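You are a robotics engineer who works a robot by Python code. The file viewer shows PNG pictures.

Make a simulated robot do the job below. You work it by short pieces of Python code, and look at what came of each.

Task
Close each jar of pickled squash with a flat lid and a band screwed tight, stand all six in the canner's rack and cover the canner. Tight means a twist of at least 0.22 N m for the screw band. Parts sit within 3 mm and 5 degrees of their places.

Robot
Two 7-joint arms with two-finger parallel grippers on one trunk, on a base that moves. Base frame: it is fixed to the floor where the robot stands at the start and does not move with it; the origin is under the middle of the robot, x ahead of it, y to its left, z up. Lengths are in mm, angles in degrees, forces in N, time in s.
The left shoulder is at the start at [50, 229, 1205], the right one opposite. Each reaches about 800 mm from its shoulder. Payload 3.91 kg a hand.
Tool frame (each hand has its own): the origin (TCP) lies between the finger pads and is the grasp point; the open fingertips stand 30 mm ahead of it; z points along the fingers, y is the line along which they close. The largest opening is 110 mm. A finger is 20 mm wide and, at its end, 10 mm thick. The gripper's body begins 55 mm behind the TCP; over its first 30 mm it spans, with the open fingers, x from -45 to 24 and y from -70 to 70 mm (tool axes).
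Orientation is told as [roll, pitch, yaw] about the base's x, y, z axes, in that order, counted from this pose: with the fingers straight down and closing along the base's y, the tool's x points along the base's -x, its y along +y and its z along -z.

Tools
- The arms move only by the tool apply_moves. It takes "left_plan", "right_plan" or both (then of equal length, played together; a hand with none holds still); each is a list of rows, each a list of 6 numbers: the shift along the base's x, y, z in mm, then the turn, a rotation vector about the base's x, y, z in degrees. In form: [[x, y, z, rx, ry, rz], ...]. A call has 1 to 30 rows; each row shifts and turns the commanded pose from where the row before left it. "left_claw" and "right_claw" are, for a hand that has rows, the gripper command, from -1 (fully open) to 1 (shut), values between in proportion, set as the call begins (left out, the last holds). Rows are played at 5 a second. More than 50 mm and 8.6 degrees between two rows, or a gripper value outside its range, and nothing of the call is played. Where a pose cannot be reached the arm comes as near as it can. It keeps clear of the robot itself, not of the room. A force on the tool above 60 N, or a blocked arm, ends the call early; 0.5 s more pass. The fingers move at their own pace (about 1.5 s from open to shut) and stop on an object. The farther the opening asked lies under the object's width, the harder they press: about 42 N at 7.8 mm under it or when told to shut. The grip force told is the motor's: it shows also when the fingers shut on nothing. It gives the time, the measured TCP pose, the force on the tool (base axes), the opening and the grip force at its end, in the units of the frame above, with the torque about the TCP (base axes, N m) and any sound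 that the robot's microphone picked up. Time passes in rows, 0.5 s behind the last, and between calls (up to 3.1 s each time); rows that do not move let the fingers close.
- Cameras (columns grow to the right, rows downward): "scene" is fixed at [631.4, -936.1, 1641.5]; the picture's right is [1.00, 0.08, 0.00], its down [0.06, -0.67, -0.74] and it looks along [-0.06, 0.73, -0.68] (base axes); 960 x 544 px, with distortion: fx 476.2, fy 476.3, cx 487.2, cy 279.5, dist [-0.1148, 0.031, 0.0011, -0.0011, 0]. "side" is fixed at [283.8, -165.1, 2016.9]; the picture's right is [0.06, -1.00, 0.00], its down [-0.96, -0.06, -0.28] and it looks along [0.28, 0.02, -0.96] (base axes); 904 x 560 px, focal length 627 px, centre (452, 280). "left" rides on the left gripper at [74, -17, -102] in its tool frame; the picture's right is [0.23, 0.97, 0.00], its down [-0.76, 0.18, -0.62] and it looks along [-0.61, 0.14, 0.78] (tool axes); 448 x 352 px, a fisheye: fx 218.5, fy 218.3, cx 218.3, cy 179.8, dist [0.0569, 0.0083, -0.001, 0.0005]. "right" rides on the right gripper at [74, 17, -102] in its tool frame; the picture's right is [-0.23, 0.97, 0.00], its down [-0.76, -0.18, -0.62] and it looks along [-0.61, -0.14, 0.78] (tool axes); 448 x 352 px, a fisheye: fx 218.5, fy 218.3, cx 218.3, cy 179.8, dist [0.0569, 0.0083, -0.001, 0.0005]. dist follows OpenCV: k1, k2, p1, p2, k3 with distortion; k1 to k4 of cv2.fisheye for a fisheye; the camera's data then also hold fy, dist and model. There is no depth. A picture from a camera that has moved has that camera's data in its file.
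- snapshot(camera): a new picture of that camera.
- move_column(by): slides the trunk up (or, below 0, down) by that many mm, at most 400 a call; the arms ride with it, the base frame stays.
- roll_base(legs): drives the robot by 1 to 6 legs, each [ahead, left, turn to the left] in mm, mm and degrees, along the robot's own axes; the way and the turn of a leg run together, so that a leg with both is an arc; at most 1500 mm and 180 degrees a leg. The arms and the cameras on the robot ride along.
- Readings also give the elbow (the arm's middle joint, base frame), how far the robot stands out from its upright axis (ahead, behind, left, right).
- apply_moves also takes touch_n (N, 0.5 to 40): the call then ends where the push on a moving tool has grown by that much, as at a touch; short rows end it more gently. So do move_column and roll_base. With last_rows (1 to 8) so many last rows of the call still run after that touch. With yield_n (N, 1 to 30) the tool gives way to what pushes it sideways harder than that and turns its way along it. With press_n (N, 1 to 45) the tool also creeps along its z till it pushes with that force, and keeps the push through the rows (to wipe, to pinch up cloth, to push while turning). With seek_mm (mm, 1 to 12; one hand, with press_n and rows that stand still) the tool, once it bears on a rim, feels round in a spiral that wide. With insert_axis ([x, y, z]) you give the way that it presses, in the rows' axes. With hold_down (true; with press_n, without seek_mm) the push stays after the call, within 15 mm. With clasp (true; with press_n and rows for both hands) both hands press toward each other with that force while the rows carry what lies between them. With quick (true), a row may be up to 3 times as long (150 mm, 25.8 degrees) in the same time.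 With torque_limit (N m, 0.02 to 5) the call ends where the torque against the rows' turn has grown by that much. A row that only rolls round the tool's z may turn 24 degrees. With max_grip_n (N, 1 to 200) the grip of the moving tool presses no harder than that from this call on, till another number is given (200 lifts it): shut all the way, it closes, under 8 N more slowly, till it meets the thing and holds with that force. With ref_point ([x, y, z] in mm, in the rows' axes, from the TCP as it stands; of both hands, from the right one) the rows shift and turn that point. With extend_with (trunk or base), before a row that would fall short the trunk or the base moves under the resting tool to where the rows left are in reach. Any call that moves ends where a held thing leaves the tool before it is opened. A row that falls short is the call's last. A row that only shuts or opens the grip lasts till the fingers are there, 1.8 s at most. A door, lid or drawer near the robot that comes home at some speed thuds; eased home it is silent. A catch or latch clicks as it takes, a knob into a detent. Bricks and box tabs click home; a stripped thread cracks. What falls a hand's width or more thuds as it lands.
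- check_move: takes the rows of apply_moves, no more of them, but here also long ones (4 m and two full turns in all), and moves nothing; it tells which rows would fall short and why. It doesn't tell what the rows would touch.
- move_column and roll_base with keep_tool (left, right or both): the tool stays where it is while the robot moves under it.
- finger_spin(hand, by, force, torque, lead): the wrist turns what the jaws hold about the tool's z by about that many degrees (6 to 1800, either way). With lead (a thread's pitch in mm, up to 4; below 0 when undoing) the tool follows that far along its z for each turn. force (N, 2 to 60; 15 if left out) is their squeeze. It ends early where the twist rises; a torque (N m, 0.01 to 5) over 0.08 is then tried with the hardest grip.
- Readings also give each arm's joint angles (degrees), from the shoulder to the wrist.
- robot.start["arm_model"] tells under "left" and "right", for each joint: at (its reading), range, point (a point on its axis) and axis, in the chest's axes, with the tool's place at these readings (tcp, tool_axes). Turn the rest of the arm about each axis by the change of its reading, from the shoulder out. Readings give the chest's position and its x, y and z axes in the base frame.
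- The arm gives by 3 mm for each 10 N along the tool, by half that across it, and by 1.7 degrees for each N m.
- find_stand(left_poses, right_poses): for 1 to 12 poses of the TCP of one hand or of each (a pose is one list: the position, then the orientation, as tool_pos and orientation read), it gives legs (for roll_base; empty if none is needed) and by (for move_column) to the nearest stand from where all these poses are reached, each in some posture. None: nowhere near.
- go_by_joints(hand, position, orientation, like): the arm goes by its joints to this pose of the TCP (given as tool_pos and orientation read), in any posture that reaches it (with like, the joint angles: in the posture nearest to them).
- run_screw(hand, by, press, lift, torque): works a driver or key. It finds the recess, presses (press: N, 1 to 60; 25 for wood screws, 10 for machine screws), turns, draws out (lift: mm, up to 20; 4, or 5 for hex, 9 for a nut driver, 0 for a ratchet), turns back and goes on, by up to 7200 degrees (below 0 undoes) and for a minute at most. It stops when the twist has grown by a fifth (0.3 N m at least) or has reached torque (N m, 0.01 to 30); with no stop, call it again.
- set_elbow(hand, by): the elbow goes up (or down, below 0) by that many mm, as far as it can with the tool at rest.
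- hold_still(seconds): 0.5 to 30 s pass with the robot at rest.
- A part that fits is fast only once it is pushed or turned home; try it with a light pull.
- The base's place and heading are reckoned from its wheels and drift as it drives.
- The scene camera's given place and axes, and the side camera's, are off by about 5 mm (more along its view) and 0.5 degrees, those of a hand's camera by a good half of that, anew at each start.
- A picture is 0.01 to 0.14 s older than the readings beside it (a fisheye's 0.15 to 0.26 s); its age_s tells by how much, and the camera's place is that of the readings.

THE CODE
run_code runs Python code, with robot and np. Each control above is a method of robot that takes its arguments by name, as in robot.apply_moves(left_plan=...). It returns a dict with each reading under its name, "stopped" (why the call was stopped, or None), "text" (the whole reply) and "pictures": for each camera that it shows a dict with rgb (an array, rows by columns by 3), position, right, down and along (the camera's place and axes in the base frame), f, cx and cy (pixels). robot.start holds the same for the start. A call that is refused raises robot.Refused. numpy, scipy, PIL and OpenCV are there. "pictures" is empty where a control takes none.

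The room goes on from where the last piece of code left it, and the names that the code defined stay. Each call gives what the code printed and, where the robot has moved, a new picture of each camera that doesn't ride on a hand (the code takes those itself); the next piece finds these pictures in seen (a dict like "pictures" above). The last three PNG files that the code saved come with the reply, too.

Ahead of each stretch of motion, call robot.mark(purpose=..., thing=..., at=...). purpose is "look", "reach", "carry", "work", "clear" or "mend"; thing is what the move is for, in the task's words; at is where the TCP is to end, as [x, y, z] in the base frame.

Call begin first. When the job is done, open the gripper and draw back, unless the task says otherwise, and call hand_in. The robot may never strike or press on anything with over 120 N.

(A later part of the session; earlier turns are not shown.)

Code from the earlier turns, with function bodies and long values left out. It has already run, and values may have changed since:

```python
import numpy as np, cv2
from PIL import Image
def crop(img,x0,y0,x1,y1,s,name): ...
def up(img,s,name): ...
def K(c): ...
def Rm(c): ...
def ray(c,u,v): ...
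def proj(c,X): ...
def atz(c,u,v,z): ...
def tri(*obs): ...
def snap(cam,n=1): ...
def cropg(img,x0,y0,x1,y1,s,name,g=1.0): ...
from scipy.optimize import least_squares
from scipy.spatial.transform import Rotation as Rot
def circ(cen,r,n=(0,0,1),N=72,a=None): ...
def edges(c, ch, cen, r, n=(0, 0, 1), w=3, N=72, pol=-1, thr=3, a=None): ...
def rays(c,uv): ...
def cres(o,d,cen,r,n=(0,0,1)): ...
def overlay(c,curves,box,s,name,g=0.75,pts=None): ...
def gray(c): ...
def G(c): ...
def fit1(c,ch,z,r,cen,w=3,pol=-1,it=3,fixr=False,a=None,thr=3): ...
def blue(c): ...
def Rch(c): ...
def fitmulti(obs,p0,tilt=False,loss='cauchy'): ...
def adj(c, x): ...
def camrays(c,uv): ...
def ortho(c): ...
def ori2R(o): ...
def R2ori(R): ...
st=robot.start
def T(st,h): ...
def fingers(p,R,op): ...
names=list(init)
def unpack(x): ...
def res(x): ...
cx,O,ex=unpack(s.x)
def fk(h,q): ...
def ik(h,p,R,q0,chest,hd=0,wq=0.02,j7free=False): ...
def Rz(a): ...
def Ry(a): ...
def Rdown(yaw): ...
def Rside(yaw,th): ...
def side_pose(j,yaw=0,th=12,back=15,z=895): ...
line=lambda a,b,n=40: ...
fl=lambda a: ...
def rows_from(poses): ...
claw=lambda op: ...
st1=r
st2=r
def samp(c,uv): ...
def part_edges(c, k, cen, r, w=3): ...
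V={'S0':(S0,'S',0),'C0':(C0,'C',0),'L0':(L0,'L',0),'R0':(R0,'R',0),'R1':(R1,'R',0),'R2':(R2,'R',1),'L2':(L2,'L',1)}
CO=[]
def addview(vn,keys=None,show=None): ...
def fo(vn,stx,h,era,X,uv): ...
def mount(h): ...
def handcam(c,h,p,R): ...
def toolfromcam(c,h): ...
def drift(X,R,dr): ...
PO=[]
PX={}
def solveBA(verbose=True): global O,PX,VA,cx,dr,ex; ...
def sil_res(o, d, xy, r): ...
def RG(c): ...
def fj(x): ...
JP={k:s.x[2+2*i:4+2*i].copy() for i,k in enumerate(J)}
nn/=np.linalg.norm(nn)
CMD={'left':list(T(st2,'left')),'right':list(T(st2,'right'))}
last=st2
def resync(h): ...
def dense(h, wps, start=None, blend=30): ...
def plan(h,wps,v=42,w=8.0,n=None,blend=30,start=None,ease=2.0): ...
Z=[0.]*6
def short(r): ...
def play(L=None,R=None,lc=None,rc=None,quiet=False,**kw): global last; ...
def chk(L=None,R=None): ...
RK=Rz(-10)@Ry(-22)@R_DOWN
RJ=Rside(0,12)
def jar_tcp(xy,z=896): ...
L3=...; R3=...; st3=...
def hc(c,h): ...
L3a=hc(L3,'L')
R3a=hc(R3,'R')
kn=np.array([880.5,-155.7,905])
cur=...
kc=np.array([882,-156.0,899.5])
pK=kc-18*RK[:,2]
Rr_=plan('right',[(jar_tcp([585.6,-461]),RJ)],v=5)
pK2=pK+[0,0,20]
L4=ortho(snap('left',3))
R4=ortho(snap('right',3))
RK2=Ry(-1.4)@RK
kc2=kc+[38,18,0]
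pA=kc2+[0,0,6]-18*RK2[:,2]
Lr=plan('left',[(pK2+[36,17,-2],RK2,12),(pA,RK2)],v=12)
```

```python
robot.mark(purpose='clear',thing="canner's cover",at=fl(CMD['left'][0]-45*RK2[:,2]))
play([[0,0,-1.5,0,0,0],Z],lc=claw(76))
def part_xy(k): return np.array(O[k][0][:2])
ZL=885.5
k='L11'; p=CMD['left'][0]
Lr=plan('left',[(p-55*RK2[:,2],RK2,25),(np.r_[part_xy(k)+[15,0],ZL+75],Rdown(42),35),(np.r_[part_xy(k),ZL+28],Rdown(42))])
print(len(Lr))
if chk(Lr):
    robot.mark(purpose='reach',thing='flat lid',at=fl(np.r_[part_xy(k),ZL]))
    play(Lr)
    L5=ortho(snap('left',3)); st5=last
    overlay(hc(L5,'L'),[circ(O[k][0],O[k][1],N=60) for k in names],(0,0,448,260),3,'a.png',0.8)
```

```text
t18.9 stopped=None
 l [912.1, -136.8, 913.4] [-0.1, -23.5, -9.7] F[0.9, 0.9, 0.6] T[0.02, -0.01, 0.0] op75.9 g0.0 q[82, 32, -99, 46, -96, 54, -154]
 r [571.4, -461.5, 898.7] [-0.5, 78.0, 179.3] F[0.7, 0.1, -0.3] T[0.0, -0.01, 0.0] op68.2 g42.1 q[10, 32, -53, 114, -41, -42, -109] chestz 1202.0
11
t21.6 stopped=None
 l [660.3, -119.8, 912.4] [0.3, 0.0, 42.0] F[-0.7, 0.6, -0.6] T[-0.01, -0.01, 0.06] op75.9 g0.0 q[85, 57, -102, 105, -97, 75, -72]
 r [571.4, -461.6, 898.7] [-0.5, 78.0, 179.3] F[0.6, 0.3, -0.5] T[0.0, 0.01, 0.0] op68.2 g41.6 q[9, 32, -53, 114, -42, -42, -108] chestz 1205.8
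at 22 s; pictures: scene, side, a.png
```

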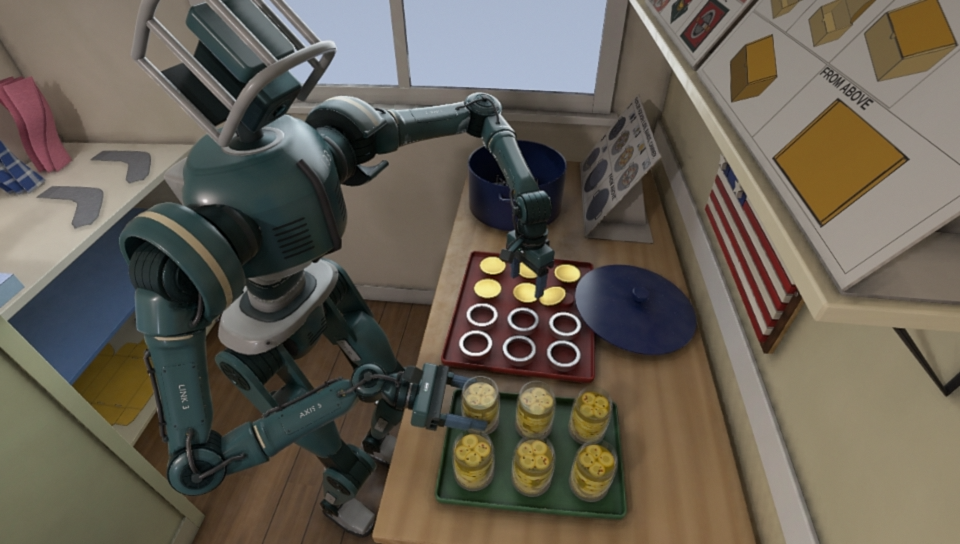

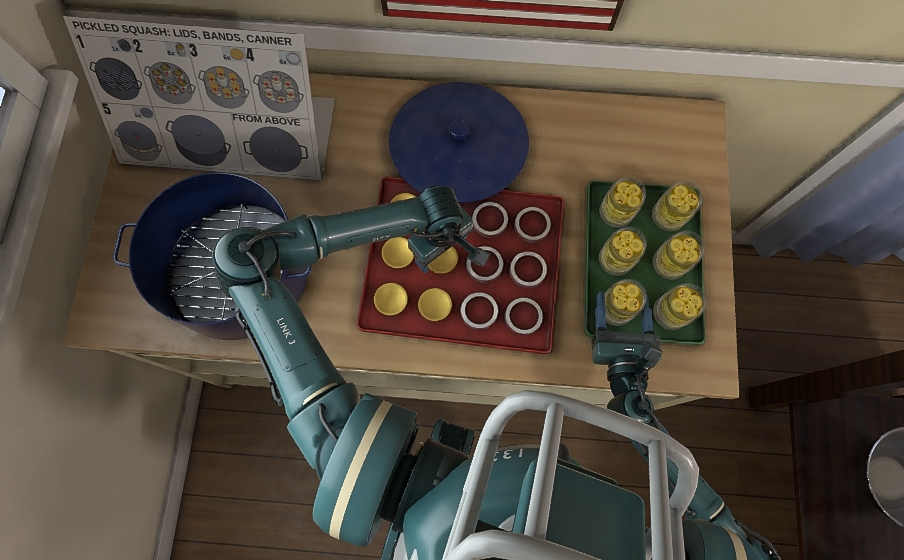

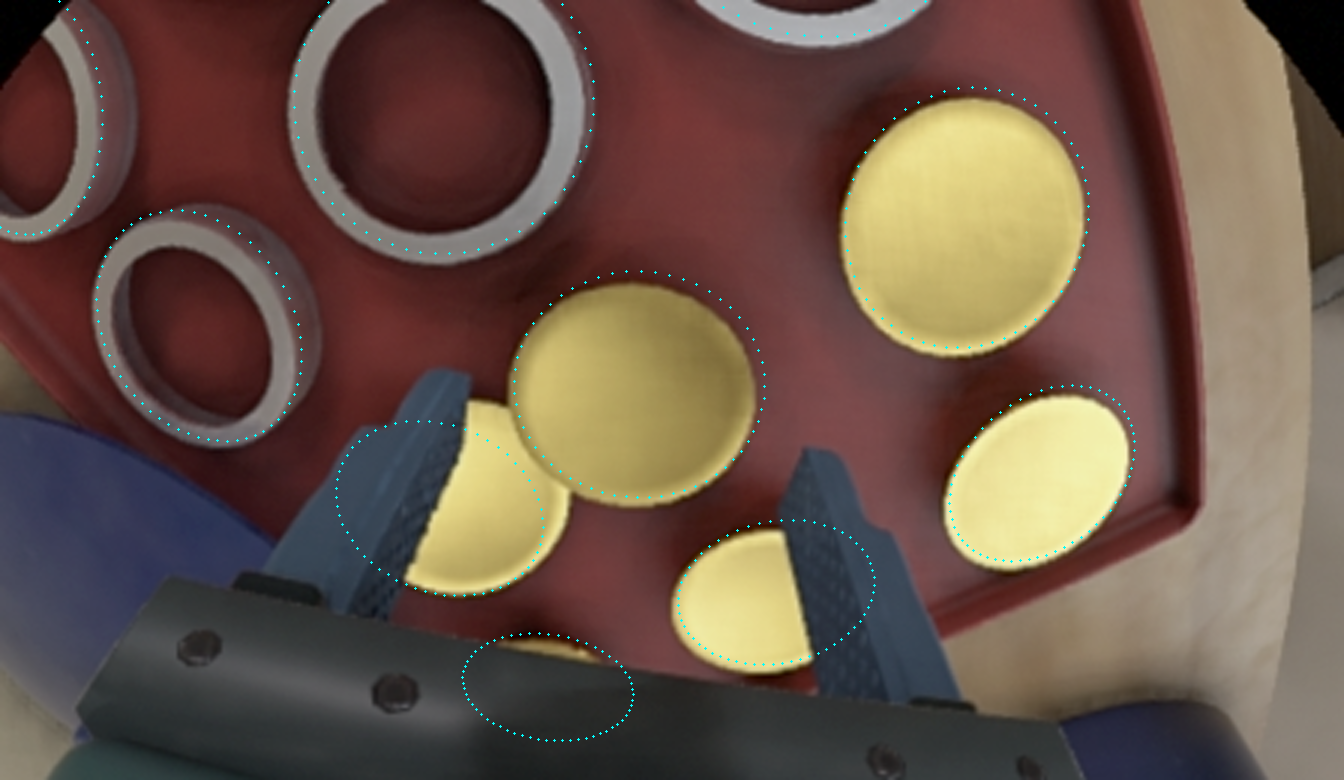

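```python
def avgpose(c,h,stx):
    p,R=T(stx,'left' if h=='L' else 'right'); p_,R_=toolfromcam(c,h)
    return (p+p_)/2,Rot.from_matrix(np.array([R,R_])).mean().as_matrix()
def avgcam(c,h,stx): return handcam(c,h,*avgpose(c,h,stx))
for vn,sx in (('L0',st),('R0',st),('R1',st1),('R2',st2),('L2',st2)):
    c,t,era=V[vn]; V[vn]=(avgcam(c,t,sx),t,era)
def addview(vn,keys,w=5):
    c,t,era=V[vn]; ca=adj(c,cx[t]); pts=[]
    for k in keys:
        if ((np.array(O[k][0])-ca['position'])@ca['along'])<10: continue
        e=part_edges(ca,k,O[k][0],O[k][1],w=w)
        if len(e)>=8: CO.append((k,vn,camrays(c,e))); pts.append(e)
    return np.vstack(pts) if pts else np.zeros((0,3))
V['L5']=(avgcam(L5,'L',st5),'L',1); V['R3']=(avgcam(R3,'R',st3),'R',1); V['L3']=(avgcam(L3,'L',st3),'L',1)
e5=addview('L5',['L11','L10','L00','L01','B01','B02','B12','B00'],w=6); e3=addview('R3',['B10','B11','B12','B00','B01','L11'])
e=edges(L3a,blue(L3a),O['cov'][0],O['cov'][1],O['cov'][2],w=5,N=160,thr=4); CO.append(('cov','L3',camrays(L3,e)))
addview('L3',['L02'])
solveBA()
overlay(VA['L5'],[circ(O[k][0],O[k][1],N=60) for k in names],(0,0,448,260),3,'a.png',0.8,pts=e5)
```

```text
cost 89.16992708731597 2367
S [-0.9  -0.29 -1.97 -0.21  0.11 -0.01]
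C [ 0.88 -1.7  -6.48  0.    0.04 -0.27]
L [ 5.06 -0.76  0.43  0.1   0.11 -0.45]
R [-1.86 -2.18 -1.85  0.07  0.19 -0.01]
L0 [ 0.29  0.16 -0.33 -0.07  0.02 -0.04]
R0 [-0.15 -0.13  0.11  0.03 -0.07  0.07]
R1 [ 0.27 -0.44 -0.12  0.11  0.09 -0.27]
R2 [ 0.38 -0.2   0.18  0.02  0.11  0.14]
L2 [ 0.3   0.14  0.49 -0.02 -0.03 -0.05]
L5 [ 0.06 -0.19  0.02  0.08  0.04 -0.04]
R3 [-0.04  0.14 -0.32 -0.08 -0.    0.06]
L3 [ 0.01 -0.58 -0.23  0.09  0.04  0.  ]
L00 [572.4 -29.8 861.7] 32.3 [0 0 1]
L01 [666.  -35.7 861.7] 32.3 [0 0 1]
L02 [759.6 -41.7 861.7] 32.3 [0 0 1]
L10 [ 567.2 -114.6  861.7] 32.3 [0 0 1]
L11 [ 660.9 -120.5  861.7] 32.3 [0 0 1]
L12 [ 733.2 -123.3  861.7] 32.3 [0 0 1]
B00 [ 561.7 -199.8  860.5] 34.8 [0 0 1]
B01 [ 655.4 -205.6  860.5] 34.8 [0 0 1]
B02 [ 749.1 -211.5  860.5] 34.8 [0 0 1]
B10 [ 556.7 -284.7  860.5] 34.8 [0 0 1]
B11 [ 650.4 -290.4  860.5] 34.8 [0 0 1]
B12 [ 744.4 -296.   860.5] 34.8 [0 0 1]
can [615.6 277.1 987.2] 139.8 [0 0 1]
cov [ 879.4 -155.2  862. ] 144.1 [ 0.09 -0.    1.  ]
J00 [ 587.3 -461.1  929.6]
J01 [ 686.  -463.8  929.7]
J02 [ 786.3 -465.1  929.8]
J10 [ 582.8 -567.1  928.7]
J11 [ 682.2 -567.   930.7]
J12 [ 784.1 -566.9  927.9]
ex [ 0.82 -0.59] drift [ 2.05 -0.39  0.33]
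at 22 s; pictures: a.png
```

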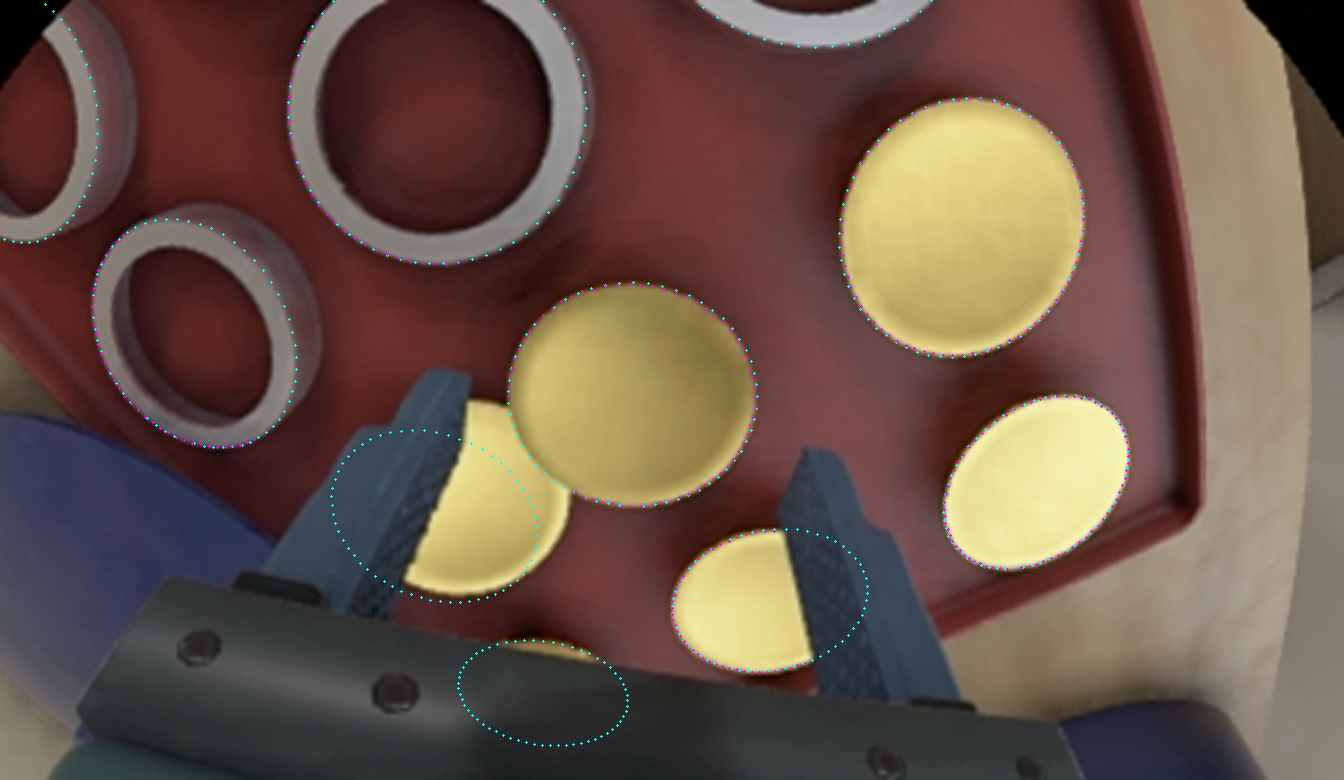

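```python
def fuse(h,cam=None,g=0.6):
    p,R=T(last,h) if cam is None else avgpose(cam,h[0].upper(),last)
    d=p-CMD[h][0]; dr_=Rot.from_matrix(R@CMD[h][1].T).as_rotvec()
    CMD[h][0]=CMD[h][0]+g*d; CMD[h][1]=Rot.from_rotvec(g*dr_).as_matrix()@CMD[h][1]
    return d
print(fuse('left',L5,0.8))
k='L11'; tgt=np.r_[part_xy(k),885.3]
play(plan('left',[(tgt,Rdown(42))],v=14))
play([Z],lc=1.0,max_grip_n=10)
L6=ortho(snap('left',3)); st6=last
L6a=adj(avgcam(L6,'L',st6),cx['L'])
overlay(L6a,[circ(O[k][0],O[k][1],N=60) for k in names],(60,40,380,260),4,'a.png',0.8)
R6=ortho(snap('right',6)); 
a=R6['rgb'][40:240,125:300].astype(float); a=np.clip((a-60)*1.9,0,255).astype(np.uint8)
Image.fromarray(cv2.resize(a,None,fx=6,fy=6,interpolation=cv2.INTER_CUBIC)).save('b.png')
```

```text
[ 1.78  1.4  -0.08]
t22.8 stopped=None
 l [661.6, -120.8, 885.5] [0.3, 0.0, 42.0] F[0.0, 0.2, 0.3] T[0.04, 0.0, 0.0] op75.9 g0.0 q[82, 56, -103, 103, -99, 72, -72]
 r [571.4, -461.6, 898.7] [-0.5, 78.0, 179.3] F[0.9, 0.1, -0.2] T[0.02, -0.01, 0.0] op68.2 g41.7 q[9, 32, -53, 114, -42, -42, -108] chestz 1205.8
t24.2 stopped=None
 l [661.4, -120.8, 885.2] [0.3, 0.0, 42.0] F[0.1, 0.0, -0.5] T[0.01, 0.02, -0.03] op62.2 g6.6 q[82, 56, -103, 103, -99, 72, -72]
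 r [571.4, -461.6, 898.7] [-0.5, 78.0, 179.3] F[-0.1, -0.3, 0.3] T[0.03, -0.04, -0.02] op68.2 g41.9 q[9, 32, -53, 114, -42, -42, -108] chestz 1205.8
at 24 s; pictures: scene, side, a.png, b.png
```

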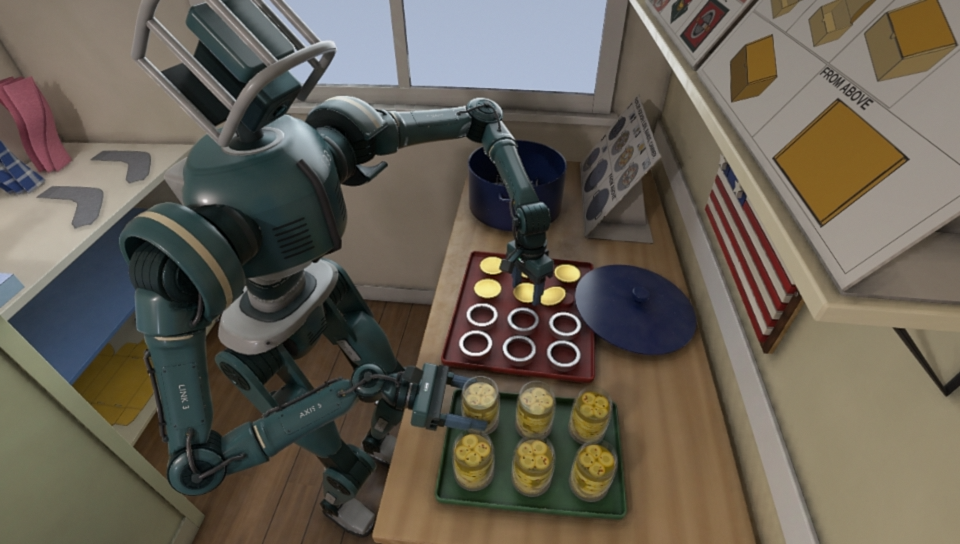

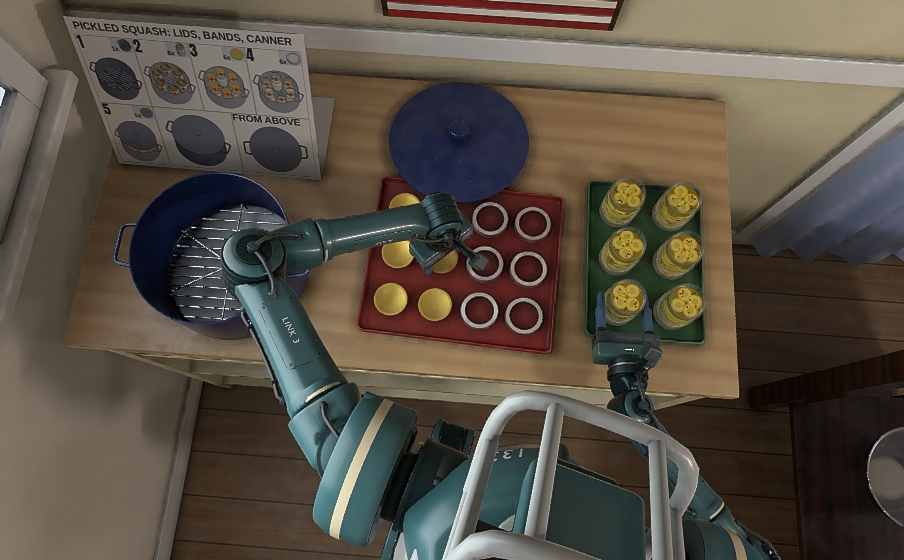

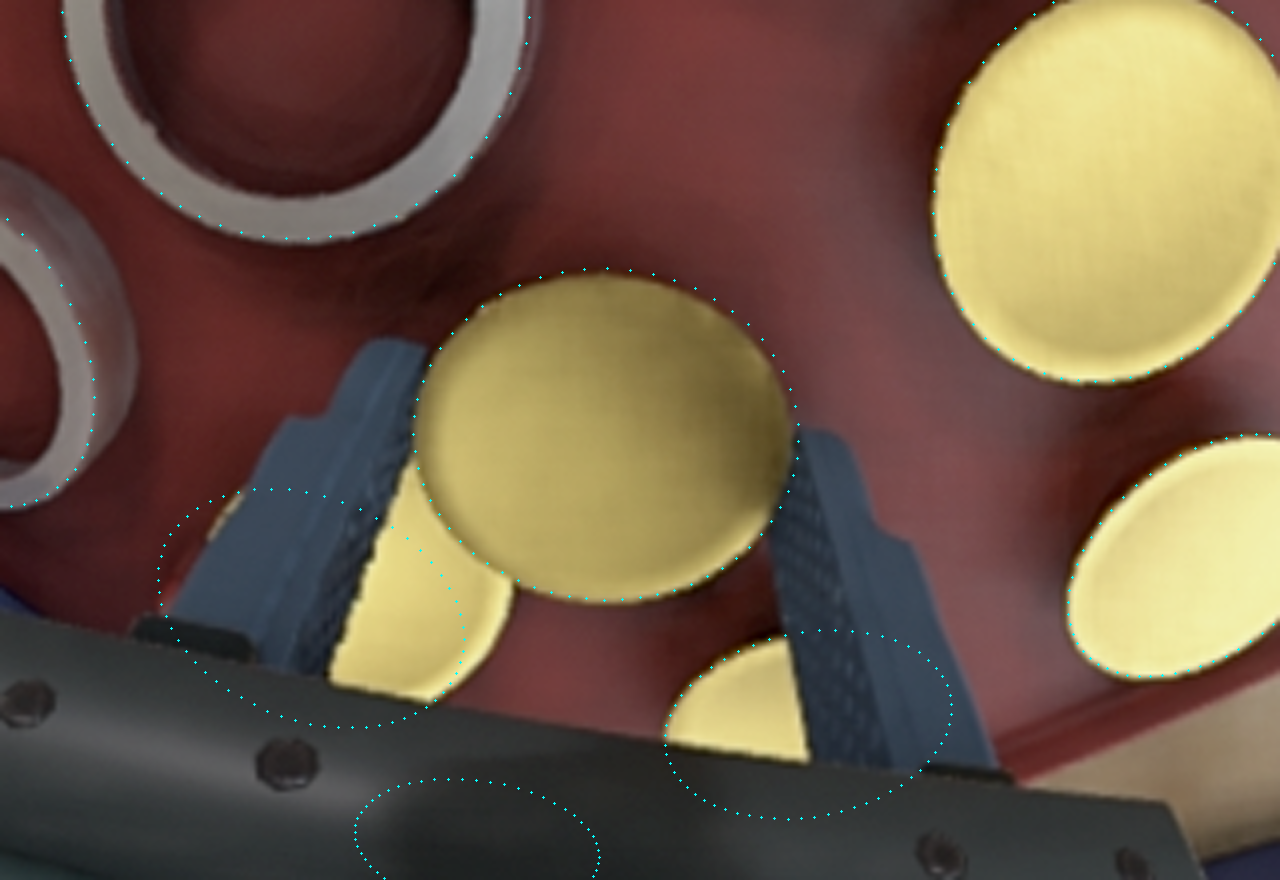

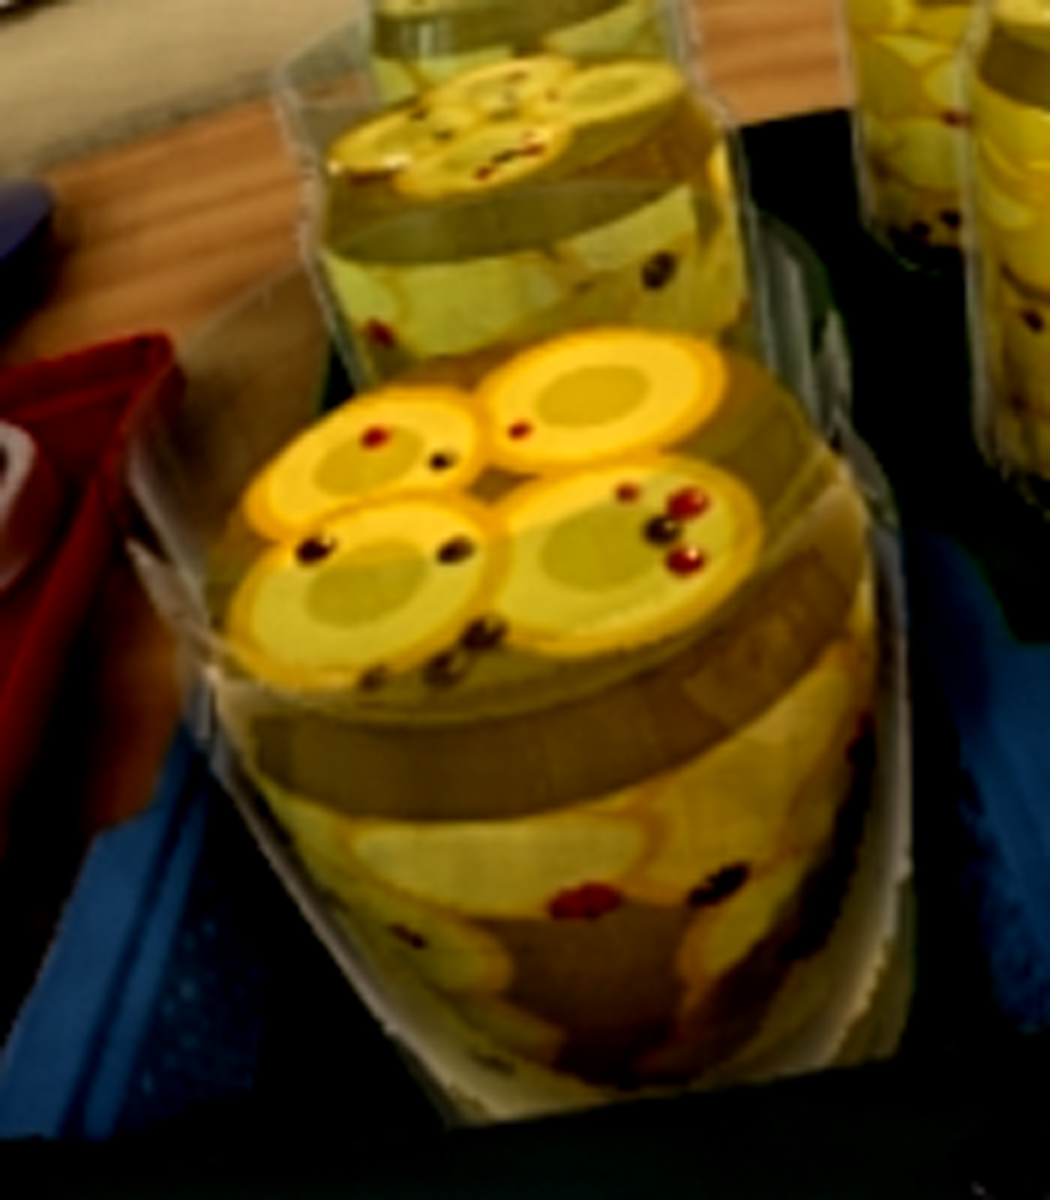

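```python
Wxy=np.array([586.1,-461.6])
p=CMD['left'][0]
Lr=plan('left',[(p+[0,0,45],Rdown(50),25),(np.array([620,-300,1005.]),Rdown(115),70),(np.r_[Wxy+[0,8],1008],Rdown(174),15),(np.r_[Wxy,990],Rdown(180))])
print(len(Lr))
if chk(Lr):
    robot.mark(purpose='carry',thing='flat lid onto the jar',at=fl(np.r_[Wxy,970]))
    play(Lr)
    L7=ortho(snap('left',4)); R7=ortho(snap('right',4)); st7=last; C7=ortho(snap('scene',4))
    up(L7['rgb'],2.8,'a.png'); up(R7['rgb'],2.8,'b.png'); cropg(C7['rgb'],420,310,560,450,8,'c.png',0.8)
```

```text
19
t28.4 stopped=None
 l [585.6, -462.6, 990.4] [0.0, 0.0, -180.0] F[-0.3, 0.1, 1.2] T[-0.03, 0.0, 0.01] op62.3 g6.7 q[92, -1, -96, 72, -86, 84, 90]
 r [571.3, -461.5, 898.7] [-0.6, 77.9, 179.2] F[-0.1, 1.0, -0.8] T[0.01, 0.02, -0.02] op68.2 g41.3 q[10, 32, -53, 115, -41, -43, -110] chestz 1198.8
at 28 s; pictures: scene, side, a.png, b.png, c.png
```

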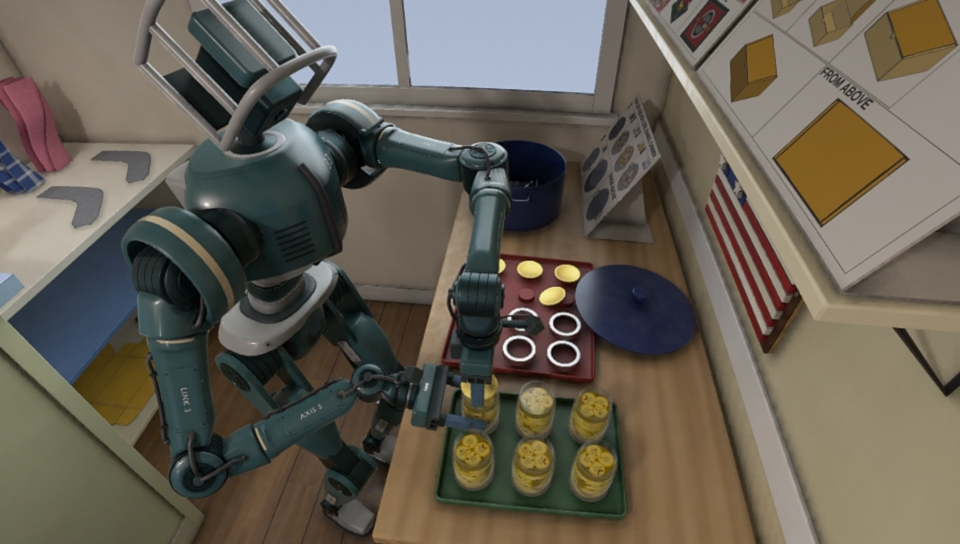

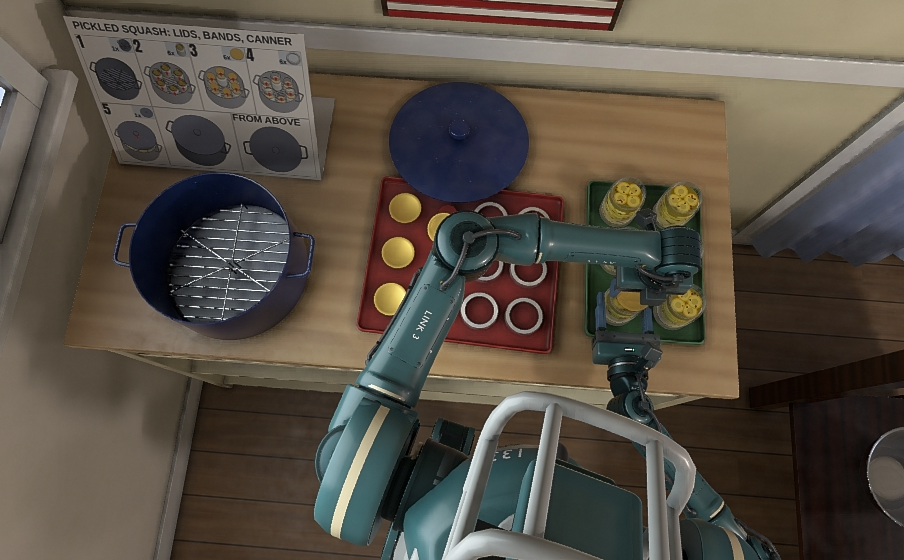

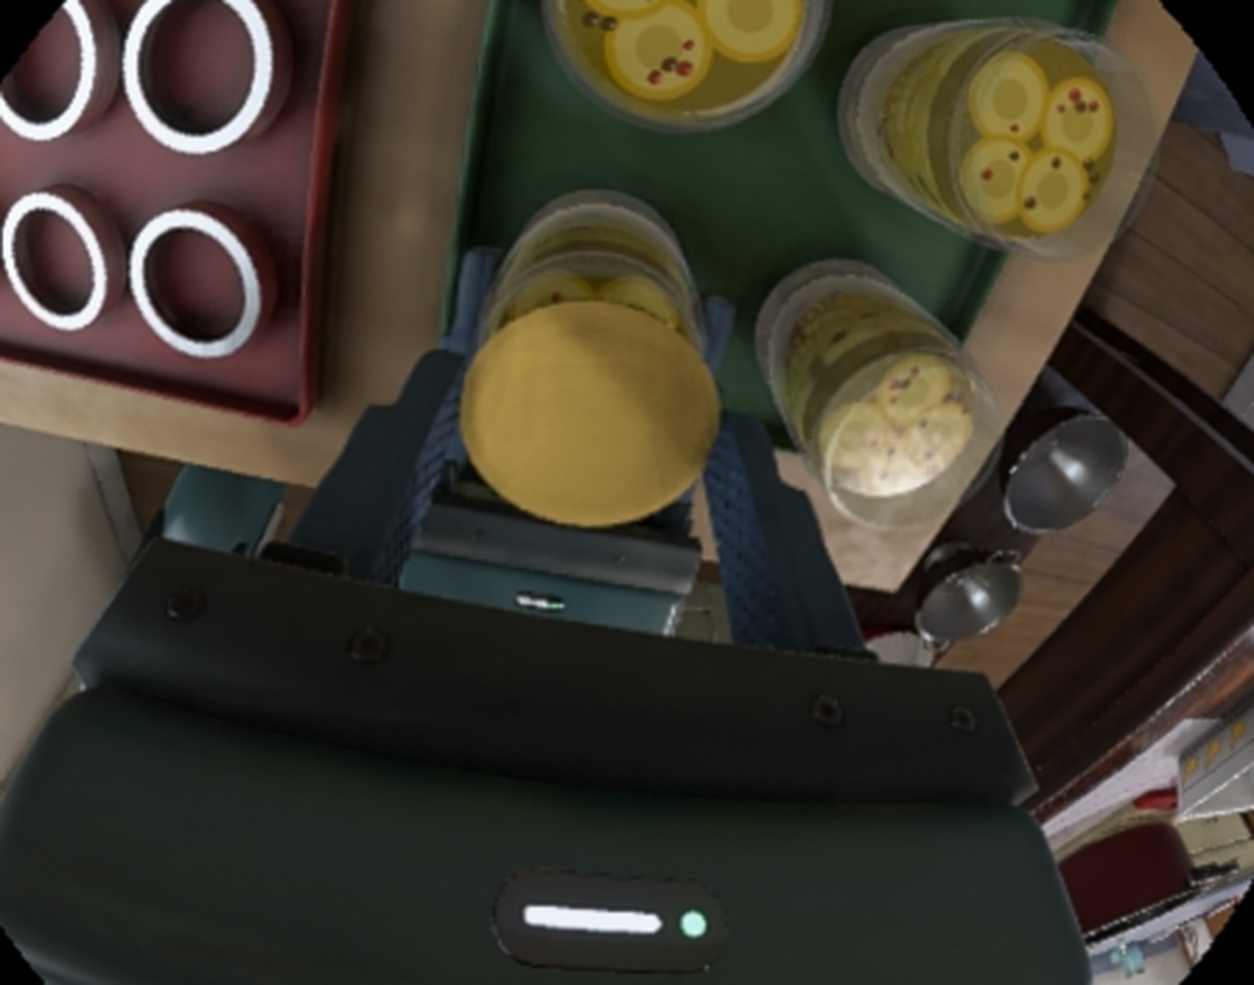

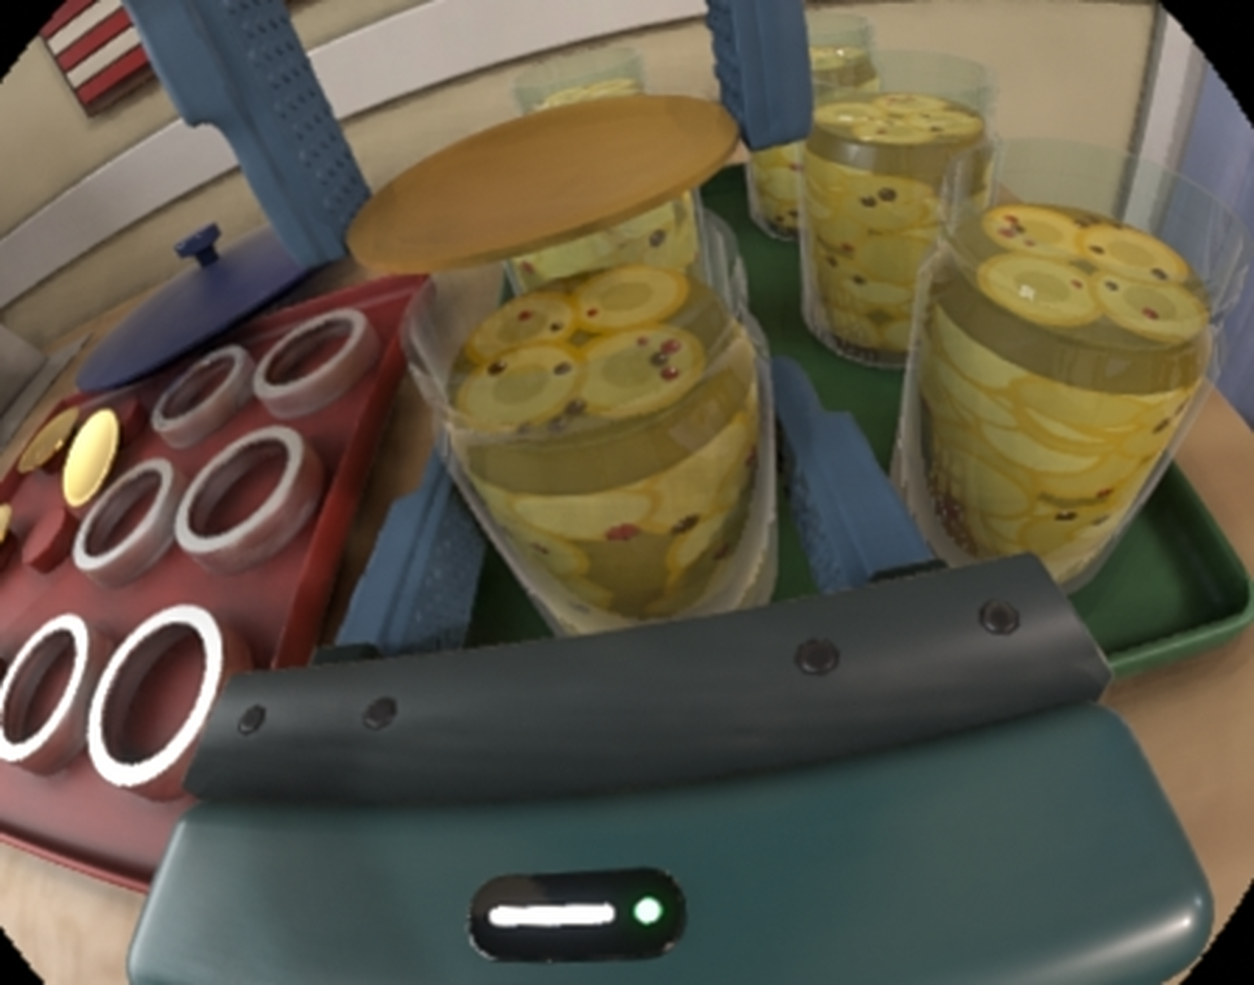

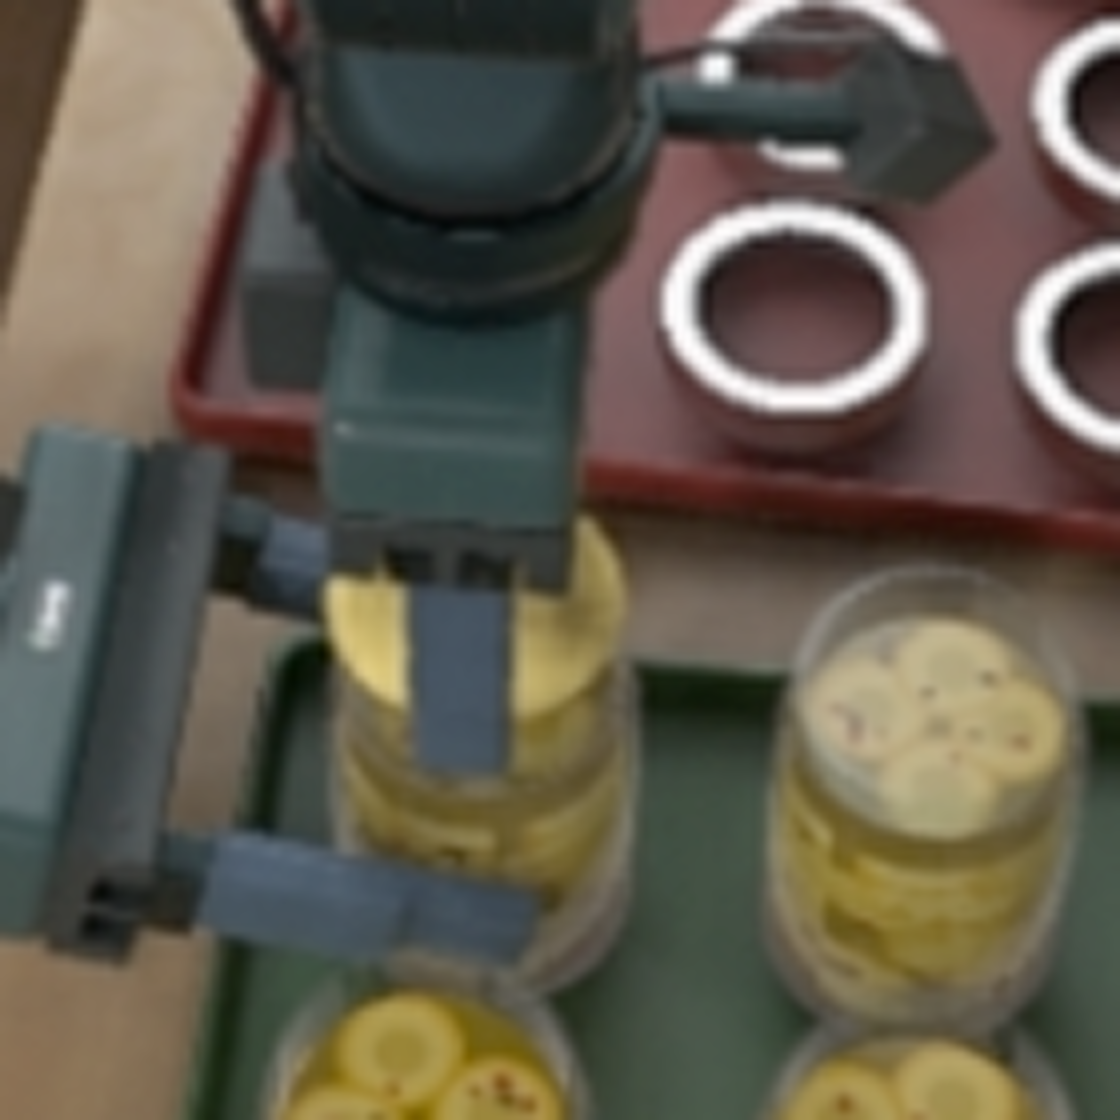

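```python
V['L7']=(avgcam(L7,'L',st7),'L',1); V['R7']=(avgcam(R7,'R',st7),'R',1); V['L6']=(avgcam(L6,'L',st6),'L',1)
addview('L7',['B10','B11','B00','B01'],w=5); addview('R7',['B10','B11','B12','B00','B01','B02']); addview('L6',['L10','L00','B01','B02'])
solveBA()
def yel(c):
    a=c['rgb'].astype(float); return a[:,:,0]-a[:,:,2]
lid=np.array([585.6,-462.6,967.]); n_=(0,0,1)
for it in range(3):
    eL=edges(VA['L7'],yel(L7),lid,32.3,n_,w=[7,3,2][it],N=120,thr=6); eR=edges(VA['R7'],yel(R7),lid,32.3,n_,w=[7,3,2][it],N=120,thr=6)
    D=[(VA['L7']['position'],rays(VA['L7'],eL),1),(VA['R7']['position'],rays(VA['R7'],eR),0.5)]
    s=least_squares(lambda p:np.concatenate([w*cres(o,d,p[:3],32.3,(p[3],p[4],1)) for o,d,w in D]),np.r_[lid,0,0],loss='cauchy',f_scale=0.4)
    lid=s.x[:3]; n_=(s.x[3],s.x[4],1)
print(lid,n_,np.median(np.abs(s.fun)),len(eL),len(eR),avgpose(L7,'L',st7)[0],CMD['left'][0])
JP={k:np.array(v) for k,v in {'J00':Wxy,'J01':(685.8,-462.3),'J02':(786.5,-463.5),'J10':(584.8,-566.3),'J11':(684.5,-567.4),'J12':(784.3,-568.5)}.items()}
def jarmodel(xy,N=60): return [circ([*xy,944.5],30.5,N=N),circ([*xy,927.5],29,N=N),circ([*xy,847],34.3,N=N)]
cur=[circ(lid,32.3,n_,N=90)]+sum([jarmodel(JP[k]) for k in ('J00','J01','J10','J11')],[])
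overlay(VA['L7'],cur,(155,0,425,200),5,'a.png',0.65)
overlay(VA['R7'],cur,(115,20,448,235),4,'b.png',0.7)
```

```text
cost 103.51421238870886 2612
S [-1.13 -0.41 -2.27 -0.22  0.13 -0.01]
C [ 1.04 -1.49 -6.73  0.01  0.03 -0.26]
L [ 5.38 -0.76 -0.3   0.09  0.01 -0.44]
R [-1.77 -2.09 -2.2   0.08  0.15 -0.02]
L0 [ 0.36  0.15 -0.15 -0.05  0.09 -0.04]
R0 [-0.17 -0.12  0.11  0.03 -0.07  0.08]
R1 [ 0.31 -0.41 -0.07  0.1   0.12 -0.26]
R2 [ 0.44 -0.2   0.2   0.01  0.15  0.14]
L2 [ 0.31  0.11  0.51 -0.02  0.02 -0.08]
L5 [ 0.13 -0.27  0.48  0.09  0.08 -0.05]
R3 [-0.04  0.13 -0.16 -0.08  0.03  0.05]
L3 [-0.04 -0.67 -0.09  0.09  0.03 -0.01]
L7 [-0.11  0.33 -0.74 -0.06 -0.24  0.02]
R7 [-0.16 -0.05 -0.2   0.03 -0.12 -0.01]
L6 [ 0.   -0.38 -0.23  0.07  0.05  0.04]
L00 [572.1 -29.7 861.8] 32.3 [0 0 1]
L01 [665.8 -35.7 861.8] 32.3 [0 0 1]
L02 [759.3 -41.6 861.8] 32.3 [0 0 1]
L10 [ 566.8 -114.6  861.8] 32.3 [0 0 1]
L11 [ 660.7 -120.5  861.8] 32.3 [0 0 1]
L12 [ 733.  -123.3  861.8] 32.3 [0 0 1]
B00 [ 561.4 -199.9  860.6] 34.8 [0 0 1]
B01 [ 655.2 -205.6  860.6] 34.8 [0 0 1]
B02 [ 749.  -211.6  860.6] 34.8 [0 0 1]
B10 [ 556.5 -284.8  860.6] 34.8 [0 0 1]
B11 [ 650.1 -290.4  860.6] 34.8 [0 0 1]
B12 [ 744.3 -296.   860.6] 34.8 [0 0 1]
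can [615.2 277.1 987.3] 139.8 [0 0 1]
cov [ 879.2 -155.2  862.2] 144.1 [ 0.09 -0.    1.  ]
J00 [ 587.2 -461.2  929.7]
J01 [ 685.9 -463.9  929.7]
J02 [ 786.2 -465.2  929.9]
J10 [ 582.7 -567.2  928.8]
J11 [ 682.1 -567.1  930.8]
J12 [ 784. -567.  928.]
ex [ 1.01 -0.59] drift [ 1.94 -0.4   0.34]
[ 585.24 -461.71  965.13] (np.float64(-0.01689740294993756), np.float64(0.004853346402116542), 1) 0.19209895694594525 96 82 [ 585.58 -462.24  989.45] [ 586.1 -461.6  990. ]
at 28 s; pictures: a.png, b.png
```

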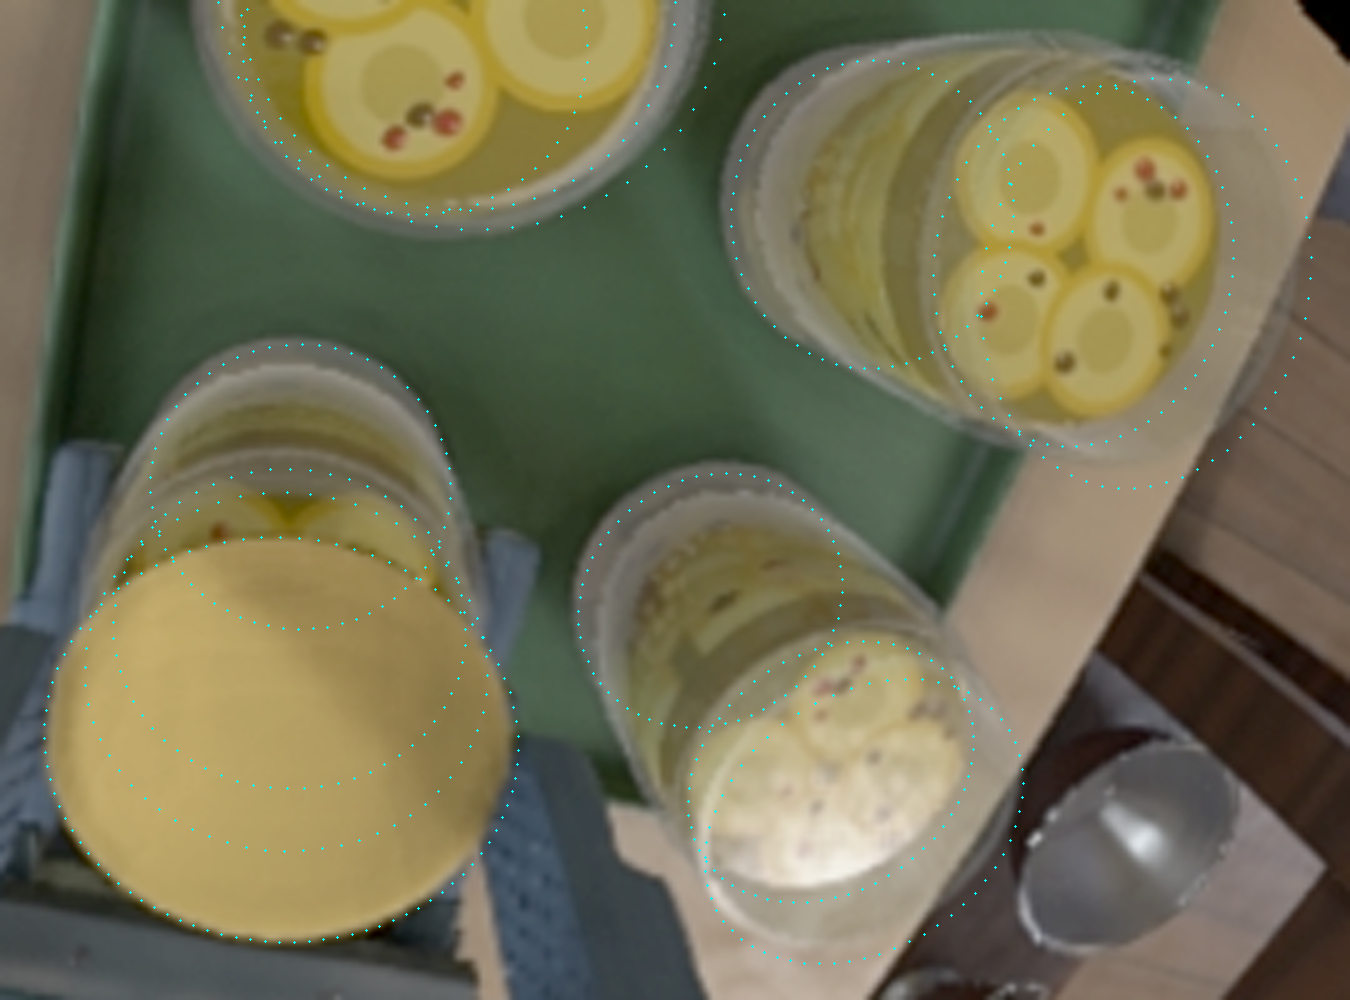

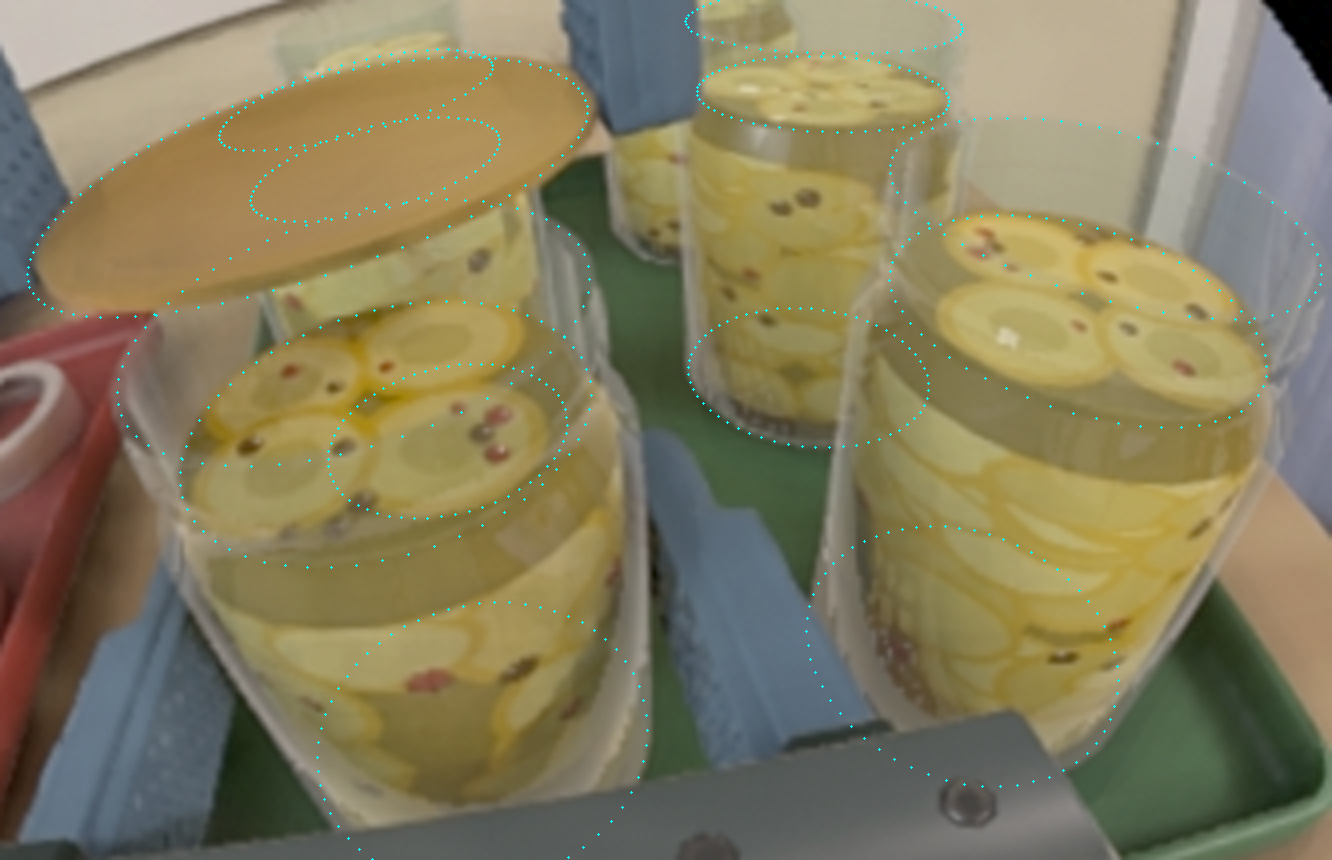

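```python
def px(X,Y,x0,y0,s): return np.array([x0+(X+.5)/s-.5,y0+(Y+.5)/s-.5])
l7=lambda X,Y:('L7',px(X,Y,155,0,5)); r7=lambda X,Y:('R7',px(X,Y,115,20,4)); s0=lambda X,Y:('S0',px(X,Y,580,170,6)); r2=lambda X,Y:('R2',px(X,Y,185,85,7)); c0=lambda X,Y:('C0',px(X,Y,430,365,6))
ties=[[l7(860,663),r7(985,234),r2(916,283)],[l7(842,686),r7(992,247),r2(924,300)],[l7(822,688),r7(977,254),r2(904,311)],[l7(821,715),r7(1011,267),r2(931,328)],
[l7(875,756),r7(1106,276),r2(1033,336),c0(270,538),s0(660,781)],[l7(785,791),r7(1079,326),r2(978,400)],[l7(816,805),r7(1128,329),r2(1032,401),s0(643,822),c0(223,511)],
[r7(1194,312),r2(1120,375),s0(694,818),c0(226,563)],[r7(1183,368),r2(1076,445),s0(653,857),c0(188,516)],
[l7(220,531),r7(290,370)],[l7(987,311),r7(799,107),r2(763,81),s0(592,519),c0(572,497)],[l7(1064,361),r7(877,104),r2(853,71),s0(647,529),c0(563,556)],
[l7(1111,291),s0(656,487),c0(614,571)],[l7(1037,229),s0(598,473),c0(628,511)]]
for i,t in enumerate(ties):
    X,e=tri(*[(VA[v],*uv) for v,uv in t]); print(i,X,e)
    if e.max()<3:
        PX['p%d'%i]=X
        for v,uv in t: PO.append(('p%d'%i,v,uv))
solveBA(False)
for n in cx: print(n,cx[n])
for i,t in enumerate(ties): print(i,*tri(*[(VA[v],*uv) for v,uv in t]))
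print({k:np.round(O[k][0],1) for k in ('L00','B10','B12','can')})
```

```text
0 [ 607.3 -561.9  926.5] [2.  1.6 0.5]
1 [ 602.4 -560.8  926.9] [2.1 1.2 1.1]
2 [ 600.9 -557.   926.7] [1.9 1.2 0.9]
3 [ 595.7 -559.7  926.9] [2.2 1.5 0.8]
4 [ 589.3 -574.2  927.4] [2.9 1.4 0.8 1.3 1.1]
5 [ 578.7 -560.8  926.7] [2.3 1.6 0.8]
6 [ 575.8 -568.1  927.3] [3.1 1.3 0.9 1.  1.6]
7 [ 577.1 -583.1  929. ] [0.5 0.6 0.3 0.4]
8 [ 564.8 -570.5  929. ] [0.4 0.5 0.7 0.7]
9 [ 602.3 -447.6  927.6] [0.5 0.5]
10 [ 669.7 -555.1  928.4] [3.4 0.7 1.1 1.5 1.2]
11 [ 667.9 -572.4  928.2] [3.4 0.9 1.4 1.1 1.2]
12 [ 682.  -575.1  926.3] [2.4 2.1 1.5]
13 [ 685.1 -557.3  926.7] [2.3 2.1 1.3]
S [-0.67 -0.14 -0.99 -0.2   0.1  -0.01]
C [ 2.11 -1.15 -7.76  0.03 -0.03 -0.24]
L [ 5.52 -0.29 -0.24  0.15 -0.   -0.36]
R [-1.92 -1.9  -1.55  0.12  0.15  0.01]
0 [ 606.3 -561.3  927.2] [0.1 0.3 0.3]
1 [ 601.3 -560.1  927.6] [0.2 0.2 0.3]
2 [ 599.8 -556.4  927.4] [0.  0.2 0.1]
3 [ 594.6 -559.   927.6] [0.2 0.2 0.1]
4 [ 589.3 -573.9  927.4] [0.5 0.3 0.1 0.4 0.5]
5 [ 577.7 -560.   927.5] [0.4 0.3 0.1]
6 [ 575.9 -567.8  927.4] [0.7 0.1 0.1 0.2 0.6]
7 [ 578.  -582.9  927.8] [0.3 0.3 0.2 0.3]
8 [ 565.7 -570.3  927.7] [0.1 0.2 0.5 0.6]
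9 [ 601.  -448.   927.7] [0. 0.]
10 [ 669.8 -555.   928.3] [0.7 0.2 0.3 0.7 0.4]
11 [ 668.1 -572.4  928.1] [0.6 0.4 0.7 0.1 0.4]
12 [ 681.9 -575.5  927.6] [0.5 0.4 0.4]
13 [ 685.1 -557.7  927.8] [0.5 0.5 0.3]
{'L00': array([572.1, -29.4, 861.6]), 'B10': array([ 556.6, -284.6,  860.3]), 'B12': array([ 744.5, -295.6,  860.3]), 'can': array([614.5, 276.6, 988.1])}
at 28 s; pictures: none, as the robot has not moved
```

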